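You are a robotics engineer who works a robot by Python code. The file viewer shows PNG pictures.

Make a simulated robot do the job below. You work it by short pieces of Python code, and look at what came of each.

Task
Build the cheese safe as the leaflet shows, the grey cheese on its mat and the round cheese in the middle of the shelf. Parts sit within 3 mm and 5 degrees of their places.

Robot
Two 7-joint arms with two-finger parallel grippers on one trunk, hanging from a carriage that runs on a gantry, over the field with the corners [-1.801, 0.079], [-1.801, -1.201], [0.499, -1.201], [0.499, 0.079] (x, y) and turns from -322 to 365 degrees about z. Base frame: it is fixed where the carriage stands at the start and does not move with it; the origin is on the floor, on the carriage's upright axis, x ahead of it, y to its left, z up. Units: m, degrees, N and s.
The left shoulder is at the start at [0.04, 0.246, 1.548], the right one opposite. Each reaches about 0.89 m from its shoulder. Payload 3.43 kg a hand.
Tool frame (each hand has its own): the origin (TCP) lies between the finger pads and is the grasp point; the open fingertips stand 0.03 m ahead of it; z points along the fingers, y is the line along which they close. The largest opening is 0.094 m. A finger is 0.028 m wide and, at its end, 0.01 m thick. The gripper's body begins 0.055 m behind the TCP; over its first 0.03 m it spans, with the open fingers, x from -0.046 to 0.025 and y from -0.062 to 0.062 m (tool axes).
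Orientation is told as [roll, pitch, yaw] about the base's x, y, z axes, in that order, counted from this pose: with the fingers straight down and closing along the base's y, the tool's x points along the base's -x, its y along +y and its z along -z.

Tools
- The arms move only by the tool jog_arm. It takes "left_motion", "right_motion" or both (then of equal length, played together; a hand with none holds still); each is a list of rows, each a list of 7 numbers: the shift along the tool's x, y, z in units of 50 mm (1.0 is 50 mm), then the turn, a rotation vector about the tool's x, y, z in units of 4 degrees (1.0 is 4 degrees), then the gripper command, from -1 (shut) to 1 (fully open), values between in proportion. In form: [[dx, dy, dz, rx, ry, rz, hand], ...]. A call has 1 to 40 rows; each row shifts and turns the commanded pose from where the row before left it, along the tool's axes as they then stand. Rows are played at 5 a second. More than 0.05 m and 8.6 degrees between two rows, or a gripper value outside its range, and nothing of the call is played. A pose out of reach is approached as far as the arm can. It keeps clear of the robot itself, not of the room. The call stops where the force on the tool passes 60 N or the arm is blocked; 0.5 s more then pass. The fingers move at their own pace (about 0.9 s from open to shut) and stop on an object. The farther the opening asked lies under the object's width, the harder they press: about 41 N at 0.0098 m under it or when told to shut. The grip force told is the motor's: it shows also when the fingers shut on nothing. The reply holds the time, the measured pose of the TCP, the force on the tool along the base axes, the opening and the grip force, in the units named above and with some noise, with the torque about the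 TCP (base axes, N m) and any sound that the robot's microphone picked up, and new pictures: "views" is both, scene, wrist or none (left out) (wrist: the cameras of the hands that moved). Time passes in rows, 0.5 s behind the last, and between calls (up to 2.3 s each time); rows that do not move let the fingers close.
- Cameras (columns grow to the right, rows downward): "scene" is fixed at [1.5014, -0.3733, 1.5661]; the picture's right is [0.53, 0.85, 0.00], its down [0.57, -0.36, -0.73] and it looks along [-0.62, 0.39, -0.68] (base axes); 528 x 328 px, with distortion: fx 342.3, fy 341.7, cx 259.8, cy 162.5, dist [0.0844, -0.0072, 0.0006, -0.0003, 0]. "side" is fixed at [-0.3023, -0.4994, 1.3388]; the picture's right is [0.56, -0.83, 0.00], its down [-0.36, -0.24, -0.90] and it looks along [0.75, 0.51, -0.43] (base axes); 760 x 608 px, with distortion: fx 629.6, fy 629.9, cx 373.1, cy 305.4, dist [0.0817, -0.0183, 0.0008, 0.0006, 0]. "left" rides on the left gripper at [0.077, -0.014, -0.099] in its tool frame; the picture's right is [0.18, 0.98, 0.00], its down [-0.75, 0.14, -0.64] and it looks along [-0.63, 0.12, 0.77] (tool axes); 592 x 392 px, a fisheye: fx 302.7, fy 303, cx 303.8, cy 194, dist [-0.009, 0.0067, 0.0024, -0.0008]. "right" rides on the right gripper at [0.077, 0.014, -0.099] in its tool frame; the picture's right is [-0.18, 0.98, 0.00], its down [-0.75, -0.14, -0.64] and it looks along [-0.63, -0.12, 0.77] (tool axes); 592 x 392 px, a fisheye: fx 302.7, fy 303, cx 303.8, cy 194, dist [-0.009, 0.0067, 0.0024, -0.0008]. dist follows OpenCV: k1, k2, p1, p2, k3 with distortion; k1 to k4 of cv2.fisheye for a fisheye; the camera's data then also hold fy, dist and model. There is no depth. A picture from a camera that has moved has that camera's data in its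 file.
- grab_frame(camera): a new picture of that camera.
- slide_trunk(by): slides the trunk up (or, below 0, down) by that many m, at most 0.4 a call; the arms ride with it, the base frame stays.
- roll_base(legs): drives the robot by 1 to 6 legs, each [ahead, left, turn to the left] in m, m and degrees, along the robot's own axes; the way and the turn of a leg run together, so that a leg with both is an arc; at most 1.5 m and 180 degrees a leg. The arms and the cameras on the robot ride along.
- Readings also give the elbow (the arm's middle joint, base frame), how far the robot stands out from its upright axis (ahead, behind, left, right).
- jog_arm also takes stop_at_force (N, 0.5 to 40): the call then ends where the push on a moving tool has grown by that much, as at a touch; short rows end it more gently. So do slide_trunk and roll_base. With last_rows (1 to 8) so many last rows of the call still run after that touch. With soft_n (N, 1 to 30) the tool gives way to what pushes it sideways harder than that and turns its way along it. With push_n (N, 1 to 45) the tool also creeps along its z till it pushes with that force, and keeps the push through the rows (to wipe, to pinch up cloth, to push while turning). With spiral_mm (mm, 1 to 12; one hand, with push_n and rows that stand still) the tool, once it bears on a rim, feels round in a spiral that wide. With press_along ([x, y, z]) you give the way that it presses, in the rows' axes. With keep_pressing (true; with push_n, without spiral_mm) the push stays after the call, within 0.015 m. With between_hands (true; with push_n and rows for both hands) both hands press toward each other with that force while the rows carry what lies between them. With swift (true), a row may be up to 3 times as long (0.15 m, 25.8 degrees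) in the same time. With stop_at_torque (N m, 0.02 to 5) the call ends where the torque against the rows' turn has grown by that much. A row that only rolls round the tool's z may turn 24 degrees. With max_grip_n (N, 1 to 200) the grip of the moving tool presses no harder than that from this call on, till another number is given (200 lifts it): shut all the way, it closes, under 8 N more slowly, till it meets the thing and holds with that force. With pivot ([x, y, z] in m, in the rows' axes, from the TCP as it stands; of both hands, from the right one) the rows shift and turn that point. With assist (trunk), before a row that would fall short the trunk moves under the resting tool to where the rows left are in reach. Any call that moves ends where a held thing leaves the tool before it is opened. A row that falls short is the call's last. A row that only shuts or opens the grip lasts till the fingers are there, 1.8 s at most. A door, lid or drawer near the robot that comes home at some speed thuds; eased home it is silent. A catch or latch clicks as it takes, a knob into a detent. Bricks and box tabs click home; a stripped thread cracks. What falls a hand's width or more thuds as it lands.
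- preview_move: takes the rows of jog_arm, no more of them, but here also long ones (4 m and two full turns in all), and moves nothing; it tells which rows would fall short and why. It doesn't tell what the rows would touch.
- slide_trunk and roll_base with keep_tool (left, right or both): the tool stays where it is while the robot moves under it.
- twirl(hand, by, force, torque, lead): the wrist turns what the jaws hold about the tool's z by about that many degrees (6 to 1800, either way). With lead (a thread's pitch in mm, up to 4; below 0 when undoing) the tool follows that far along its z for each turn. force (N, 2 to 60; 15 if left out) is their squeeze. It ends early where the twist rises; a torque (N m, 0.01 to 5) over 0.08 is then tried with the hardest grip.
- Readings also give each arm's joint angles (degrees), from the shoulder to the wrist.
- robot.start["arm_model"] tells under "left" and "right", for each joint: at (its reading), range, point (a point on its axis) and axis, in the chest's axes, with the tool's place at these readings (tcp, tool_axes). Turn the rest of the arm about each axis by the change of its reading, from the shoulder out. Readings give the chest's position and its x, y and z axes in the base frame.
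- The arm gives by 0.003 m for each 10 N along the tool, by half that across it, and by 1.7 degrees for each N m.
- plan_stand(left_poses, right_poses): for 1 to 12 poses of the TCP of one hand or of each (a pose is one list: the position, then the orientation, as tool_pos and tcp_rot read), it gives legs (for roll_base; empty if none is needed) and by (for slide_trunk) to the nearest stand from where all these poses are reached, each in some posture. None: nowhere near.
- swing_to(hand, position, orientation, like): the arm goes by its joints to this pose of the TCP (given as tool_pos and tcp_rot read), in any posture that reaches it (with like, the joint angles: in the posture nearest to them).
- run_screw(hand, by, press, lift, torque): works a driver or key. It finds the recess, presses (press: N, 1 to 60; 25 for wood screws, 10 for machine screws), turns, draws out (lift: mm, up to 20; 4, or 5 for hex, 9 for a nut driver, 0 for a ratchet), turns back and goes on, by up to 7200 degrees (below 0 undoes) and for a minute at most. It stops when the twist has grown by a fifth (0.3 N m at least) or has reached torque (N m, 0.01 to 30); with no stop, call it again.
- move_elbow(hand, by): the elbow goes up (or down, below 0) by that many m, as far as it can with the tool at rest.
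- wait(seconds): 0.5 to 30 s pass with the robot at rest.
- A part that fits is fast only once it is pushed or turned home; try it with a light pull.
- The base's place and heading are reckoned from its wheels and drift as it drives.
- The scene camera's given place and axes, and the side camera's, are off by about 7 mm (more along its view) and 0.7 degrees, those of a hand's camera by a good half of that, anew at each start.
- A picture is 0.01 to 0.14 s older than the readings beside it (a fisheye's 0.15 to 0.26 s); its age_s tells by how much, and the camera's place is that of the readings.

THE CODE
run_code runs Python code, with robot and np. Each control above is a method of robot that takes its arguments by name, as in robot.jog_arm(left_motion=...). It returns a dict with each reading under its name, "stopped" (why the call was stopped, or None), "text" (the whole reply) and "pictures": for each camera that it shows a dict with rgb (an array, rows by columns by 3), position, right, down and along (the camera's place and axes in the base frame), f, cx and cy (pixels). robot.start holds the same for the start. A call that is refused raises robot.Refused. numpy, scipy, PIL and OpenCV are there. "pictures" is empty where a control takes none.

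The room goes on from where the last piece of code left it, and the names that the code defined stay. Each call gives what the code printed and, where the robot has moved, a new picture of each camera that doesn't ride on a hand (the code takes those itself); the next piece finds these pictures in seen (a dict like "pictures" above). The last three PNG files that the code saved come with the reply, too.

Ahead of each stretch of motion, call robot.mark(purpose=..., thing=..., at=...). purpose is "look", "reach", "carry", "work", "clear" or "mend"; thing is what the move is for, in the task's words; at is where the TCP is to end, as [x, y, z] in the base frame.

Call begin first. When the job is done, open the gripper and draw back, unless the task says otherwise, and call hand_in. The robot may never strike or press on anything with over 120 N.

Request:
begin()

```text
The code runs in /workdir/runs/start0.
clock: 0.0
left_tool_pos: [0.4392, 0.2324, 1.0665]
left_tcp_rot: [0.0, 0.0, 0.1]
left_ft_force: [0.0, 0.6, -0.5]
left_wrist_torque: [0.0, -0.01, -0.01]
left_opening: 0.0938
left_grip_force: 0.2
left_joint angles: [1.6, 0.6, -3.1, 100.6, 3.1, -102.2, 0.0]
left_elbow: [0.0808, 0.2481, 1.212]
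right_tool_pos: [0.6205, -0.2025, 1.112]
right_tcp_rot: [0.0, 0.0, -0.1]
right_ft_force: [-0.4, 1.3, 0.5]
right_wrist_torque: [-0.01, 0.02, -0.02]
right_opening: 0.0939
right_grip_force: 0.0
right_joint angles: [35.1, -2.4, -3.9, 61.8, 1.9, -97.0, 2.7]
right_elbow: [0.2615, -0.2299, 1.2885]
trunk travel left (down, up): [-0.781, 0.0]
robot x, y, heading: [0.0007, -0.0001, -0.3]
stands out: [0.667, 0.094, 0.305, 0.306]
chest position: [0.0007, -0.0004, 1.5471]
chest axes: [[1.0, 0.0, 0.0], [0.0, 1.0, 0.0], [0.0, 0.0, 1.0]]
at 0 s; pictures: scene, side
```

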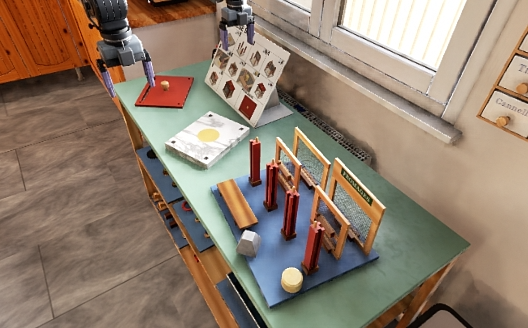

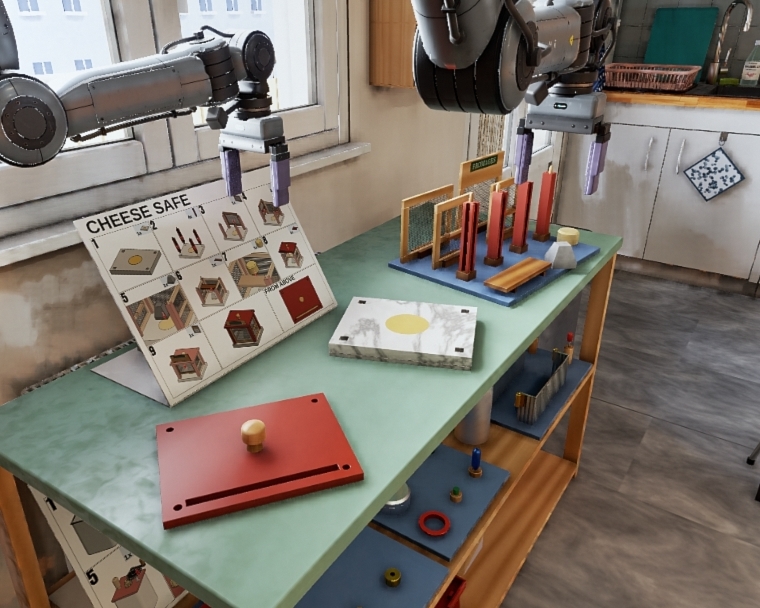

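```python
from PIL import Image
import cv2, os, json
print(robot.start.keys())
print(robot.start['arm_model'])
P={}
for c in ['scene','side','left','right']:
    r=robot.grab_frame(camera=c)
    p=r['pictures'][c]; P[c]=p
    print(c,{k:v for k,v in p.items() if k!='rgb'})
    Image.fromarray(p['rgb']).save(f'{c}0.png')
im=Image.fromarray(P['side']['rgb']).crop((60,150,360,420)).resize((1500,1350),Image.LANCZOS); im.save('leaf.png')
```

```text
dict_keys(['stopped', 'text', 'clock', 'left_tool_pos', 'left_tcp_rot', 'left_ft_force', 'left_wrist_torque', 'left_opening', 'left_grip_force', 'left_joint angles', 'left_elbow', 'right_tool_pos', 'right_tcp_rot', 'right_ft_force', 'right_wrist_torque', 'right_opening', 'right_grip_force', 'right_joint angles', 'right_elbow', 'trunk travel left (down, up)', 'robot x, y, heading', 'stands out', 'chest position', 'chest axes', 'pictures', 'arm_model'])
{'left': {'at': [1.62, 0.56, -3.06, 100.57, 3.08, -102.17, 0.03], 'range': [[-66.0, 170.0], [-23.0, 147.0], [-147.0, 147.0], [2.0, 144.0], [-84.0, 84.0], [-115.0, 115.0], [-172.0, 172.0]], 'point': [[0.04, 0.1732, 0.0], [0.04, 0.2462, 0.0], [0.0429, 0.2472, -0.1016], [0.0808, 0.2478, -0.3378], [0.3636, 0.2325, -0.3087], [0.44, 0.2324, -0.2923], [0.4401, 0.2324, -0.3473]], 'axis': [[0.0, -1.0, 0.0], [0.9996, 0.0, 0.0282], [-0.0282, -0.0098, 0.9996], [-0.053, -0.9985, -0.0113], [-0.2108, 0.0001, 0.9775], [-0.0006, -1.0, 0.0], [0.0, 0.0, 1.0]], 'slides': [False, False, False, False, False, False, False], 'tcp': [0.4401, 0.2324, -0.4823], 'tool_axes': [[-1.0, 0.0, 0.0], [0.0, 1.0, 0.0], [0.0, 0.0, -1.0]]}, 'right': {'at': [35.08, -2.43, -3.86, 61.85, 1.91, -97.01, 2.66], 'range': [[-66.0, 170.0], [-23.0, 147.0], [-147.0, 147.0], [2.0, 144.0], [-84.0, 84.0], [-115.0, 115.0], [-172.0, 172.0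]], 'point': [[0.04, -0.1732, 0.0], [0.04, -0.2462, 0.0], [0.0984, -0.2419, -0.0831], [0.26, -0.2297, -0.259], [0.5439, -0.2071, -0.2555], [0.6214, -0.2035, -0.246], [0.6214, -0.2034, -0.301]], 'axis': [[0.0, -1.0, 0.0], [-0.8183, 0.0, -0.5748], [0.5743, 0.0425, -0.8176], [0.0794, -0.9968, 0.004], [0.1219, 0.0057, -0.9925], [0.0465, -0.9989, 0.0], [0.0, 0.0, -1.0]], 'slides': [False, False, False, False, False, False, False], 'tcp': [0.6214, -0.2034, -0.436], 'tool_axes': [[-1.0, 0.0, 0.0], [0.0, 1.0, 0.0], [0.0, 0.0, -1.0]]}}
scene {'position': array([ 1.5014, -0.3733,  1.5661]), 'right': array([0.531 , 0.8474, 0.    ]), 'down': array([ 0.5745, -0.36  , -0.735 ]), 'along': array([-0.6229,  0.3903, -0.678 ]), 'f': 342.3, 'cx': 259.8, 'cy': 162.5, 'fy': 341.7, 'dist': array([ 0.0844, -0.0072,  0.0006, -0.0003,  0.    ]), 'model': 'radial', 'age_s': 0.093}
side {'position': array([-0.3023, -0.4994,  1.3388]), 'right': array([ 0.5613, -0.8276,  0.    ]), 'down': array([-0.3596, -0.2439, -0.9007]), 'along': array([ 0.7454,  0.5055, -0.4345]), 'f': 629.6, 'cx': 373.1, 'cy': 305.4, 'fy': 629.9, 'dist': array([ 0.0817, -0.0183,  0.0008,  0.0006,  0.    ]), 'model': 'radial', 'age_s': 0.084}
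left {'position': array([0.3632, 0.2179, 1.1653]), 'right': array([-1.851e-01,  9.827e-01,  6.000e-04]), 'down': array([0.7532, 0.1416, 0.6424]), 'along': array([ 0.6313,  0.1193, -0.7664]), 'f': 302.7, 'cx': 303.8, 'cy': 194.0, 'fy': 303.0, 'dist': array([-0.009 ,  0.0067,  0.0024, -0.0008]), 'model': 'fisheye', 'age_s': 0.216}
right {'position': array([ 0.5448, -0.1894,  1.211 ]), 'right': array([1.827e-01, 9.832e-01, 3.000e-04]), 'down': array([ 0.7541, -0.1402,  0.6416]), 'along': array([ 0.6308, -0.1169, -0.767 ]), 'f': 302.7, 'cx': 303.8, 'cy': 194.0, 'fy': 303.0, 'dist': array([-0.009 ,  0.0067,  0.0024, -0.0008]), 'model': 'fisheye', 'age_s': 0.167}
at 0 s; pictures: left0.png, right0.png, leaf.png
```

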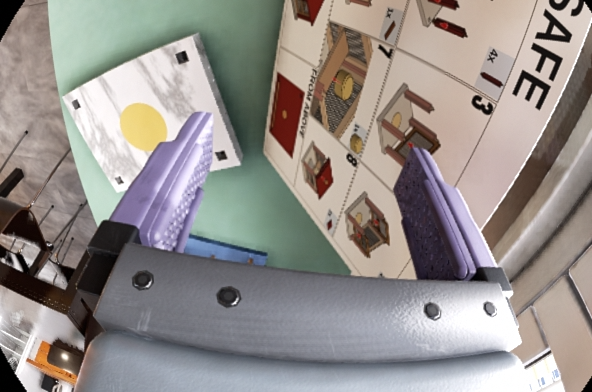

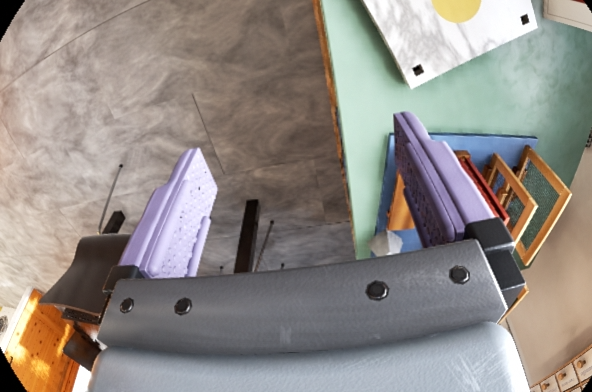

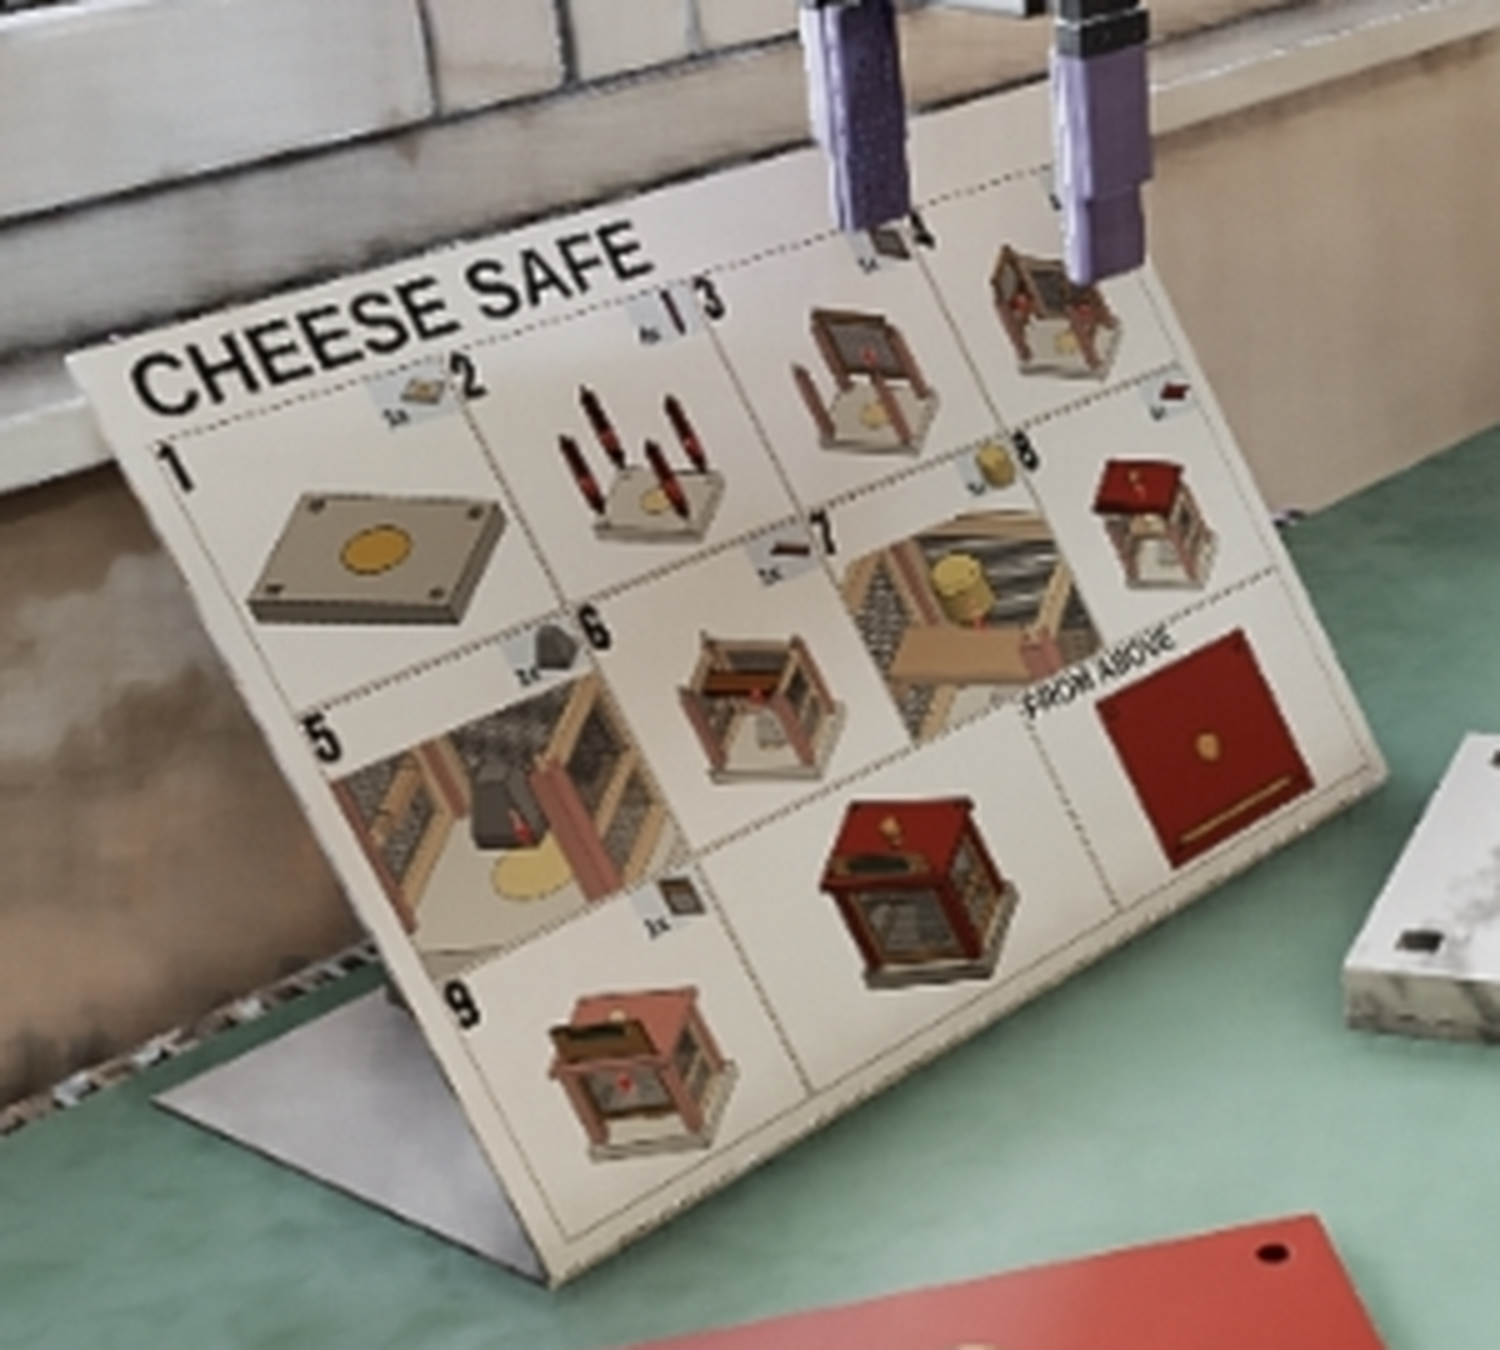

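```python
def grab(c,n=6):
    acc=None
    for i in range(n):
        p=robot.grab_frame(camera=c)['pictures'][c]
        acc=p['rgb'].astype(float) if acc is None else acc+p['rgb']
    p=dict(p); p['rgb']=np.clip(acc/n+.5,0,255).astype(np.uint8)
    return p
from PIL import ImageDraw
def crop(p,box,s,name,grid=True,pts=None,gam=None):
    a=p['rgb'] if isinstance(p,dict) else p
    if gam: a=(255*(a/255.)**gam).astype(np.uint8)
    im=Image.fromarray(a).crop(box).resize((int((box[2]-box[0])*s),int((box[3]-box[1])*s)),Image.BICUBIC)
    d=ImageDraw.Draw(im)
    if grid:
        st=10 if s>=5 else 20
        for x in range((box[0]//st+1)*st,box[2],st):
            X=(x+.5-box[0])*s; d.line([(X,0),(X,8)],fill=(255,255,0)); d.text((X-8,9),str(x),fill=(255,255,0))
        for y in range((box[1]//st+1)*st,box[3],st):
            Y=(y+.5-box[1])*s; d.line([(0,Y),(8,Y)],fill=(255,255,0)); d.text((10,Y-5),str(y),fill=(255,255,0))
    if pts is not None:
        for u,v in pts:
            X=(u+.5-box[0])*s;Y=(v+.5-box[1])*s
            d.ellipse([X-2,Y-2,X+2,Y+2],outline=(0,255,255))
    im.save(name)
    return im
S0=grab('side',10); C0=grab('scene',10); L0=grab('left',8); R0=grab('right',8)
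crop(S0,(380,140,620,320),6,'a.png')
crop(C0,(195,115,395,315),6,'b.png')
crop(L0,(250,0,592,290),4,'c.png')
```

```text
at 0 s; pictures: a.png, b.png, c.png
```

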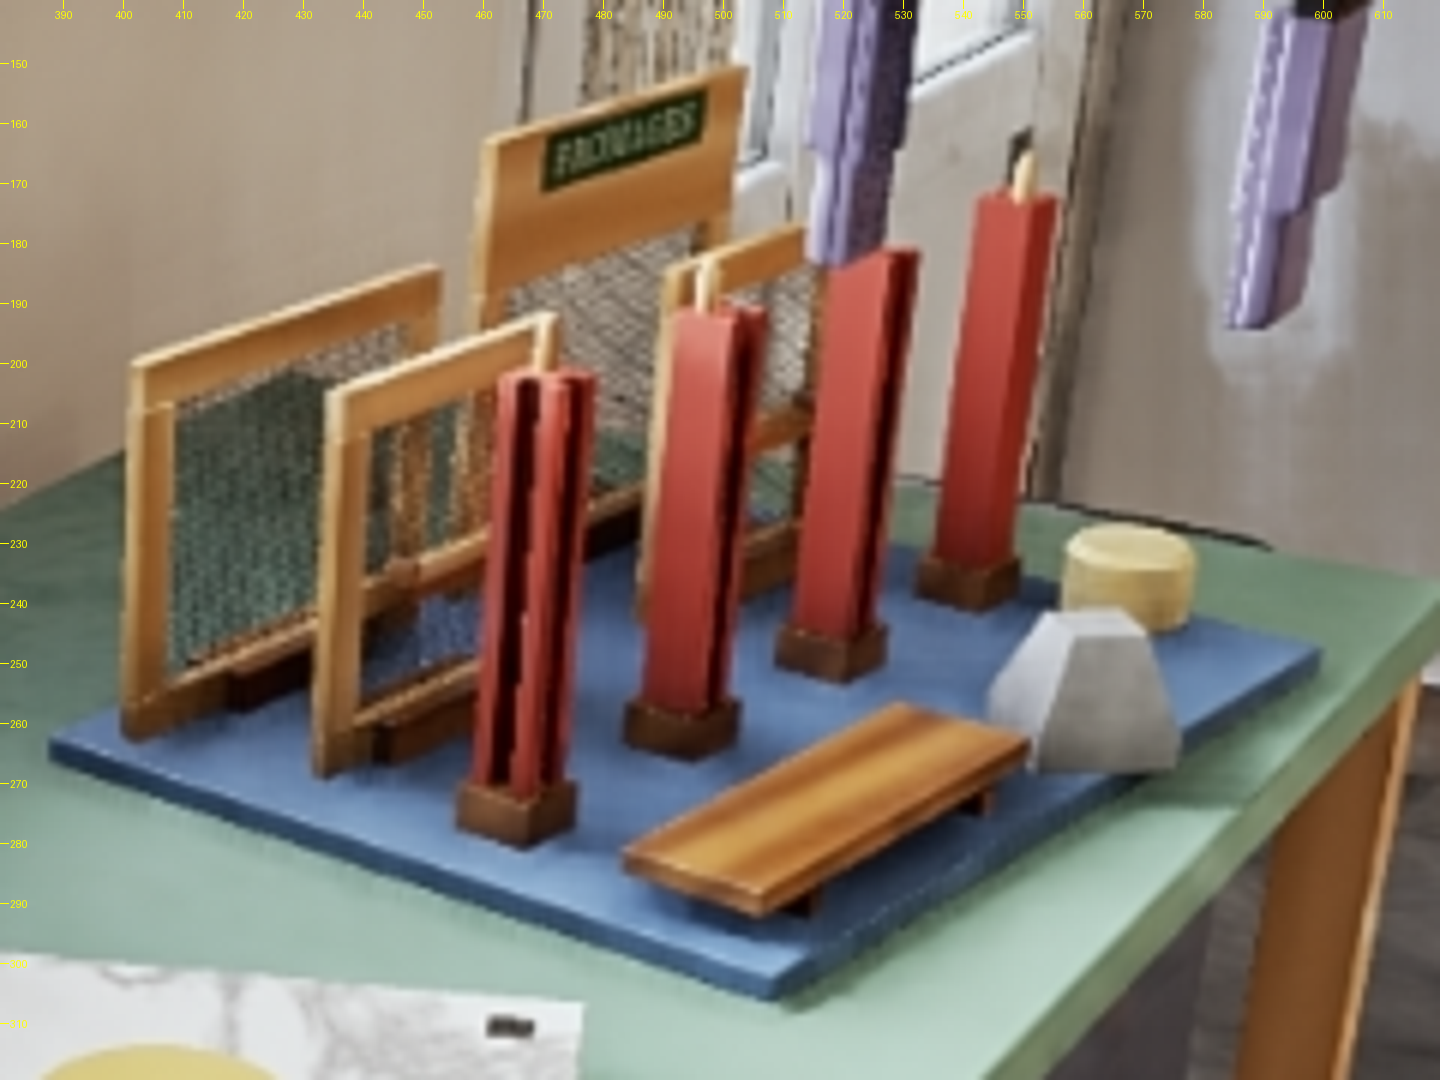

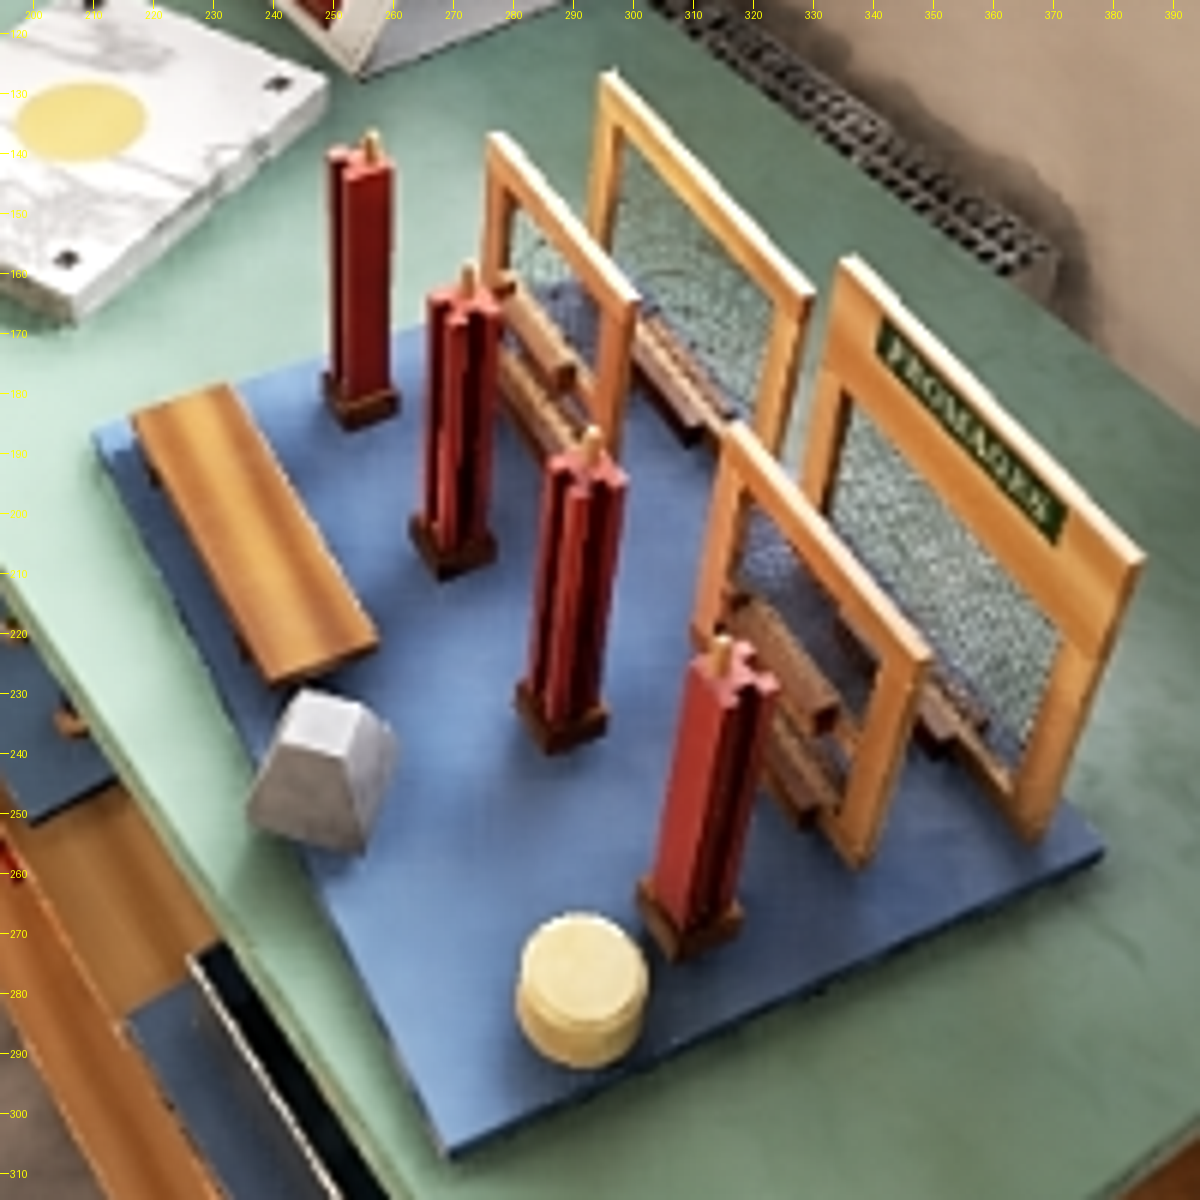

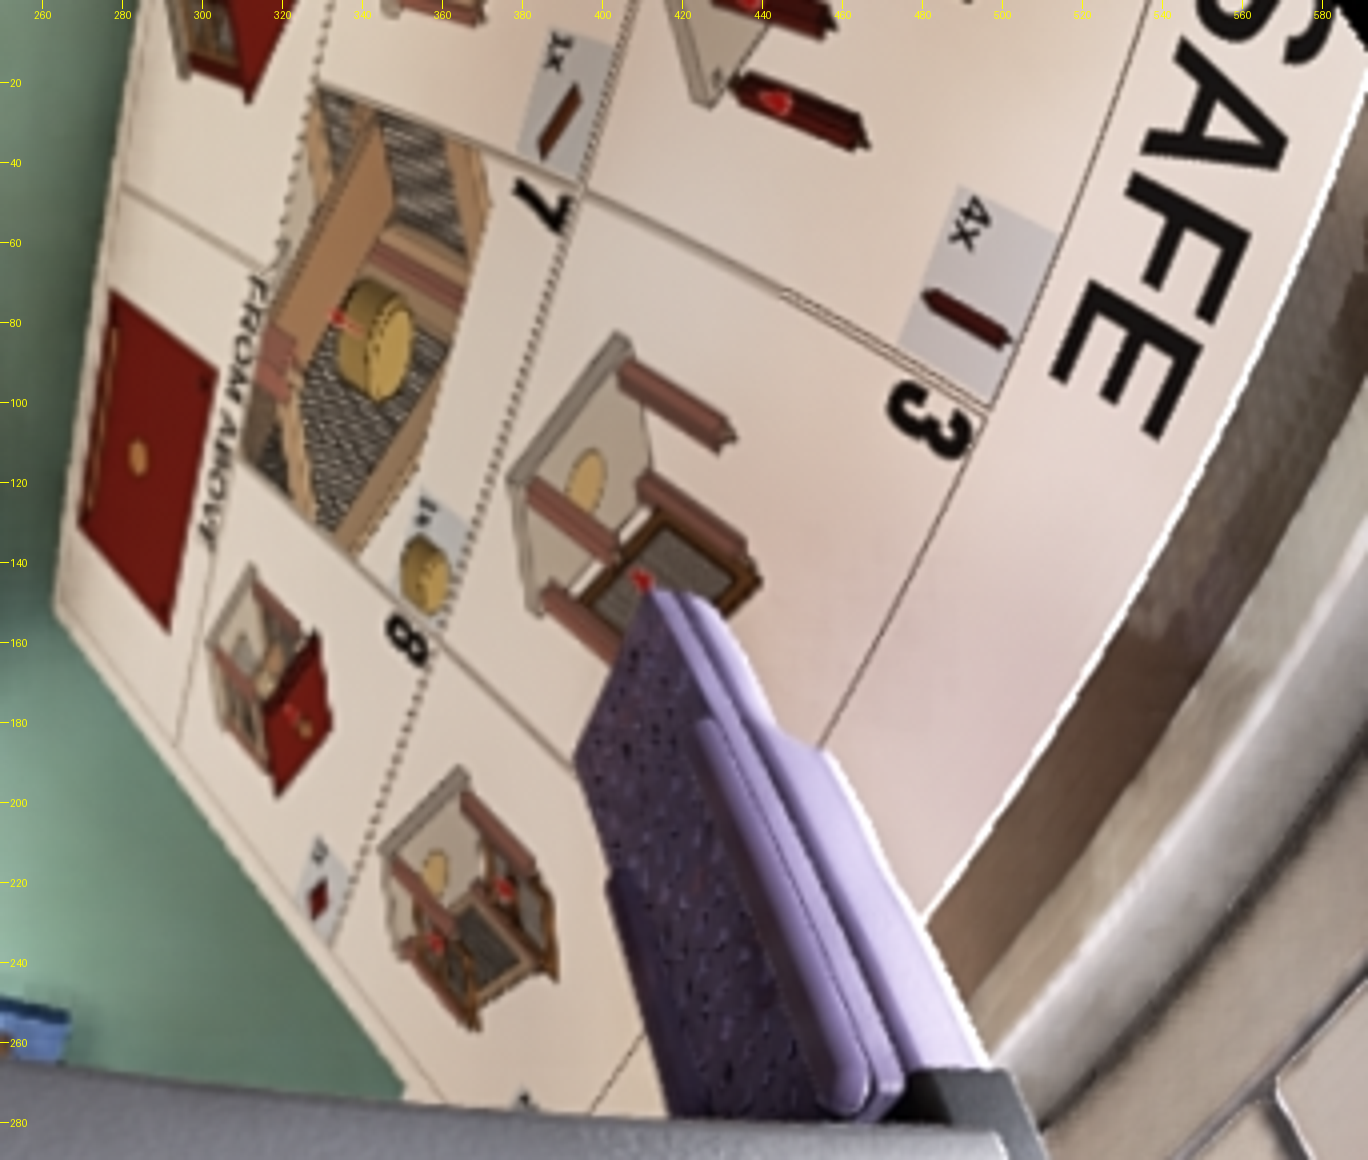

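```python
from scipy.spatial.transform import Rotation as Rot
from scipy.optimize import least_squares
def camR(p): 
    M=np.array([p['right'],p['down'],p['along']],float); U,_,V=np.linalg.svd(M); return U@V
def K(p): return np.array([[p['f'],0,p['cx']],[0,p.get('fy',p['f']),p['cy']],[0,0,1.]])
def proj(p,X):
    X=np.atleast_2d(np.array(X,float)); Xc=(X-p['position'])@camR(p).T
    if p['model']=='fisheye':
        r=np.hypot(Xc[:,0],Xc[:,1])+1e-12; th=np.arctan2(r,Xc[:,2]); k=p['dist']
        td=th*(1+k[0]*th**2+k[1]*th**4+k[2]*th**6+k[3]*th**8)
        return np.c_[p['cx']+p['f']*td*Xc[:,0]/r,p['cy']+p['fy']*td*Xc[:,1]/r]
    x=Xc[:,0]/Xc[:,2];y=Xc[:,1]/Xc[:,2];k1,k2,p1,p2,k3=p['dist'];r2=x*x+y*y;g=1+k1*r2+k2*r2**2+k3*r2**3
    return np.c_[p['cx']+p['f']*(x*g+2*p1*x*y+p2*(r2+2*x*x)),p['cy']+p['fy']*(y*g+p1*(r2+2*y*y)+2*p2*x*y)]
def ray(p,uv):
    uv=np.array(uv,float).reshape(-1,1,2)
    if p['model']=='fisheye': n=cv2.fisheye.undistortPoints(uv,K(p),np.array(p['dist'],float)).reshape(-1,2)
    else: n=cv2.undistortPoints(uv,K(p),np.array(p['dist'],float)).reshape(-1,2)
    d=np.c_[n,np.ones(len(n))]@camR(p); return d/np.linalg.norm(d,axis=1,keepdims=True)
def onz(p,uv,z):
    d=ray(p,uv); t=(z-p['position'][2])/d[:,2]; return p['position']+d*t[:,None]
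def tri(obs):
    A=np.zeros((3,3));b=np.zeros(3)
    for p,uv in obs:
        d=ray(p,uv)[0];M=np.eye(3)-np.outer(d,d);A+=M;b+=M@p['position']
    X=np.linalg.solve(A,b)
    return X,[np.round(proj(p,X)[0]-uv,1) for p,uv in obs]
np.set_printoptions(precision=4,suppress=True,linewidth=150)
crop(S0,(320,285,490,380),8,'a.png')
crop(C0,(125,65,260,175),10,'b.png')
crop(L0,(55,25,255,200),6,'c.png')
```

```text
at 0 s; pictures: a.png, b.png, c.png
```

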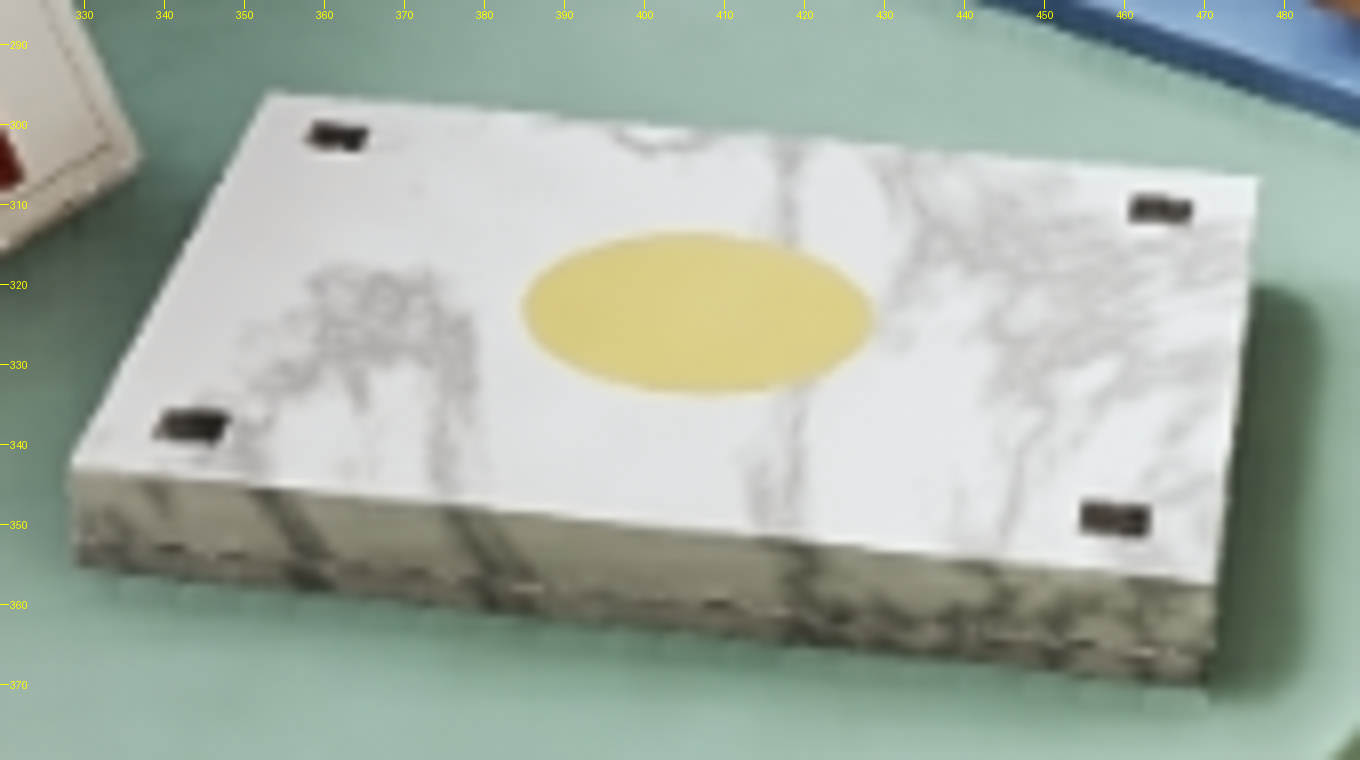

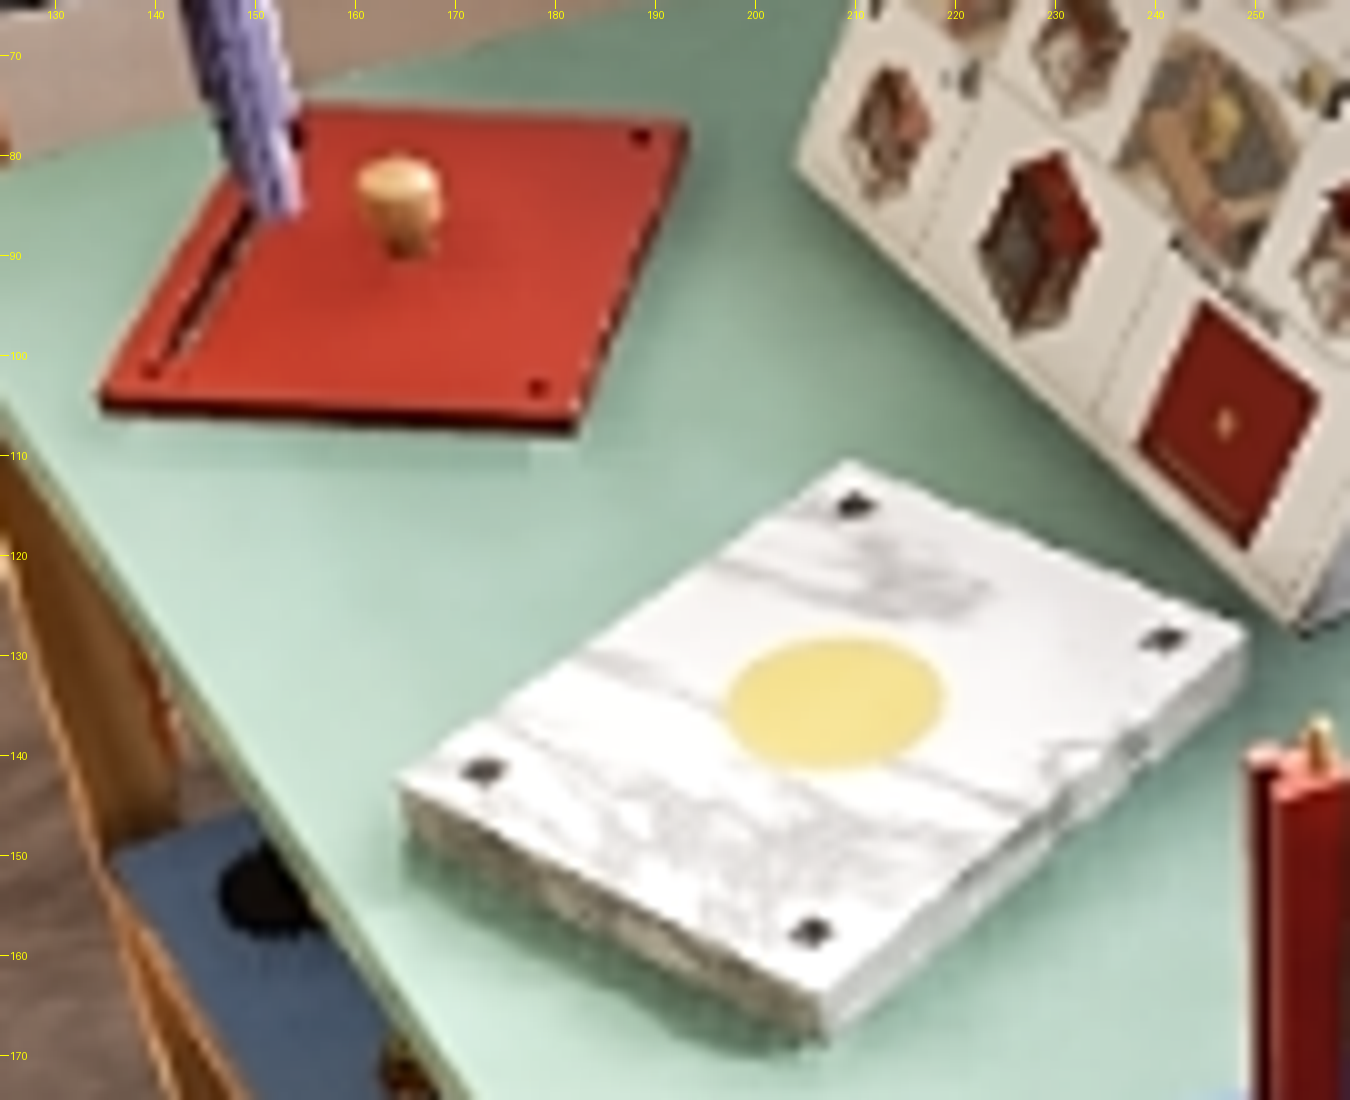

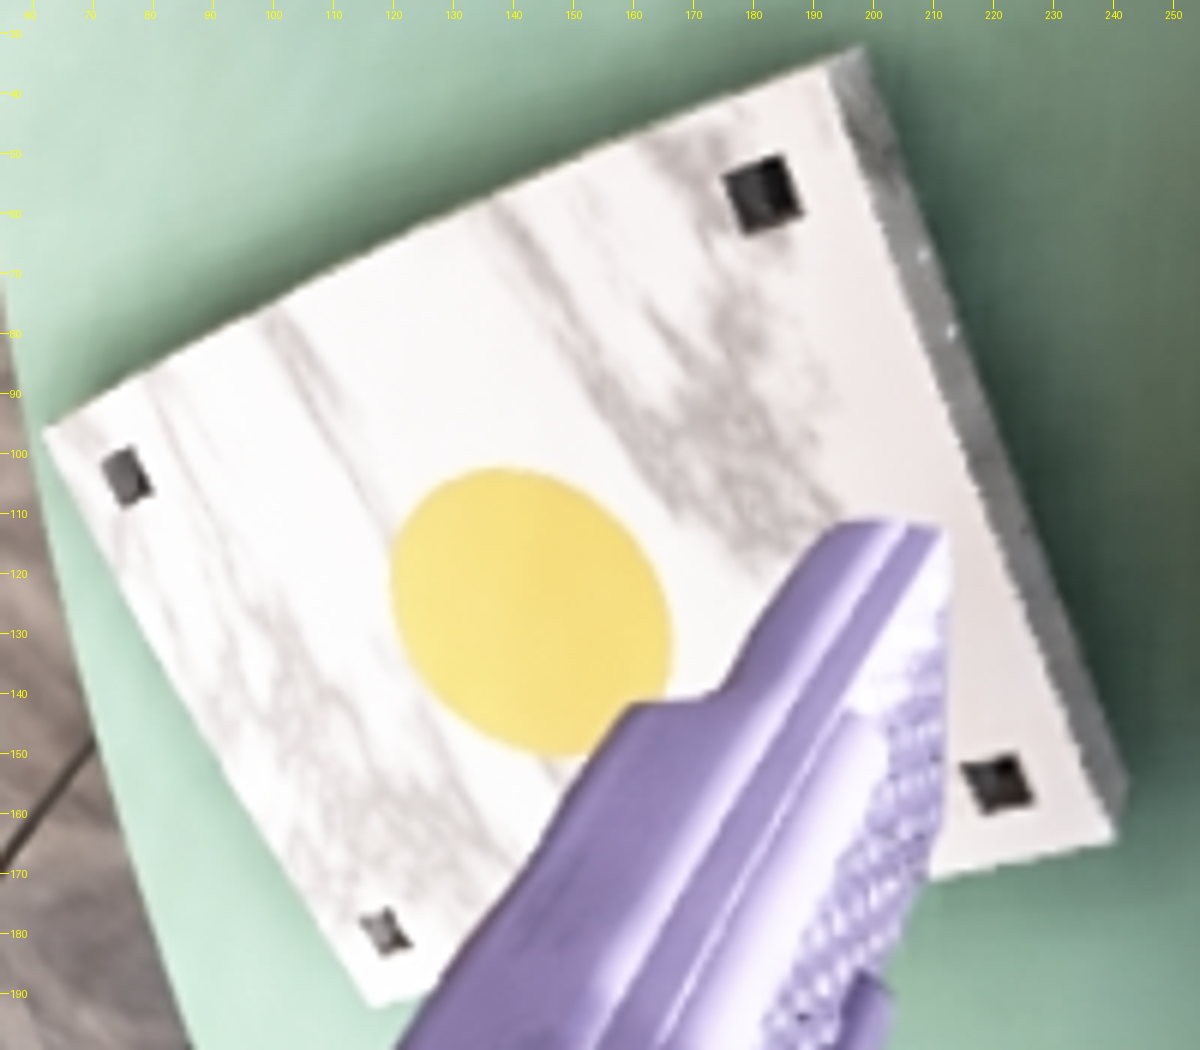

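```python
crop(R0,(350,0,592,275),5,'a.png')
crop(S0,(145,385,375,535),6,'b.png')
# rectify leaflet
src=np.float32([[60+68/5,150+355/5],[60+1090/5,150+85/5],[60+1388/5,150+772/5],[60+552/5,150+1283/5]])-.5
dst=np.float32([[0,0],[1500,0],[1500,1150],[0,1150]])
Hh=cv2.getPerspectiveTransform(src,dst)
a=cv2.warpPerspective(S0['rgb'],Hh,(1500,1150),flags=cv2.INTER_CUBIC)
Image.fromarray((255*(a/255.)**.7).astype(np.uint8)).save('c.png')
```

```text
at 0 s; pictures: a.png, b.png, c.png
```

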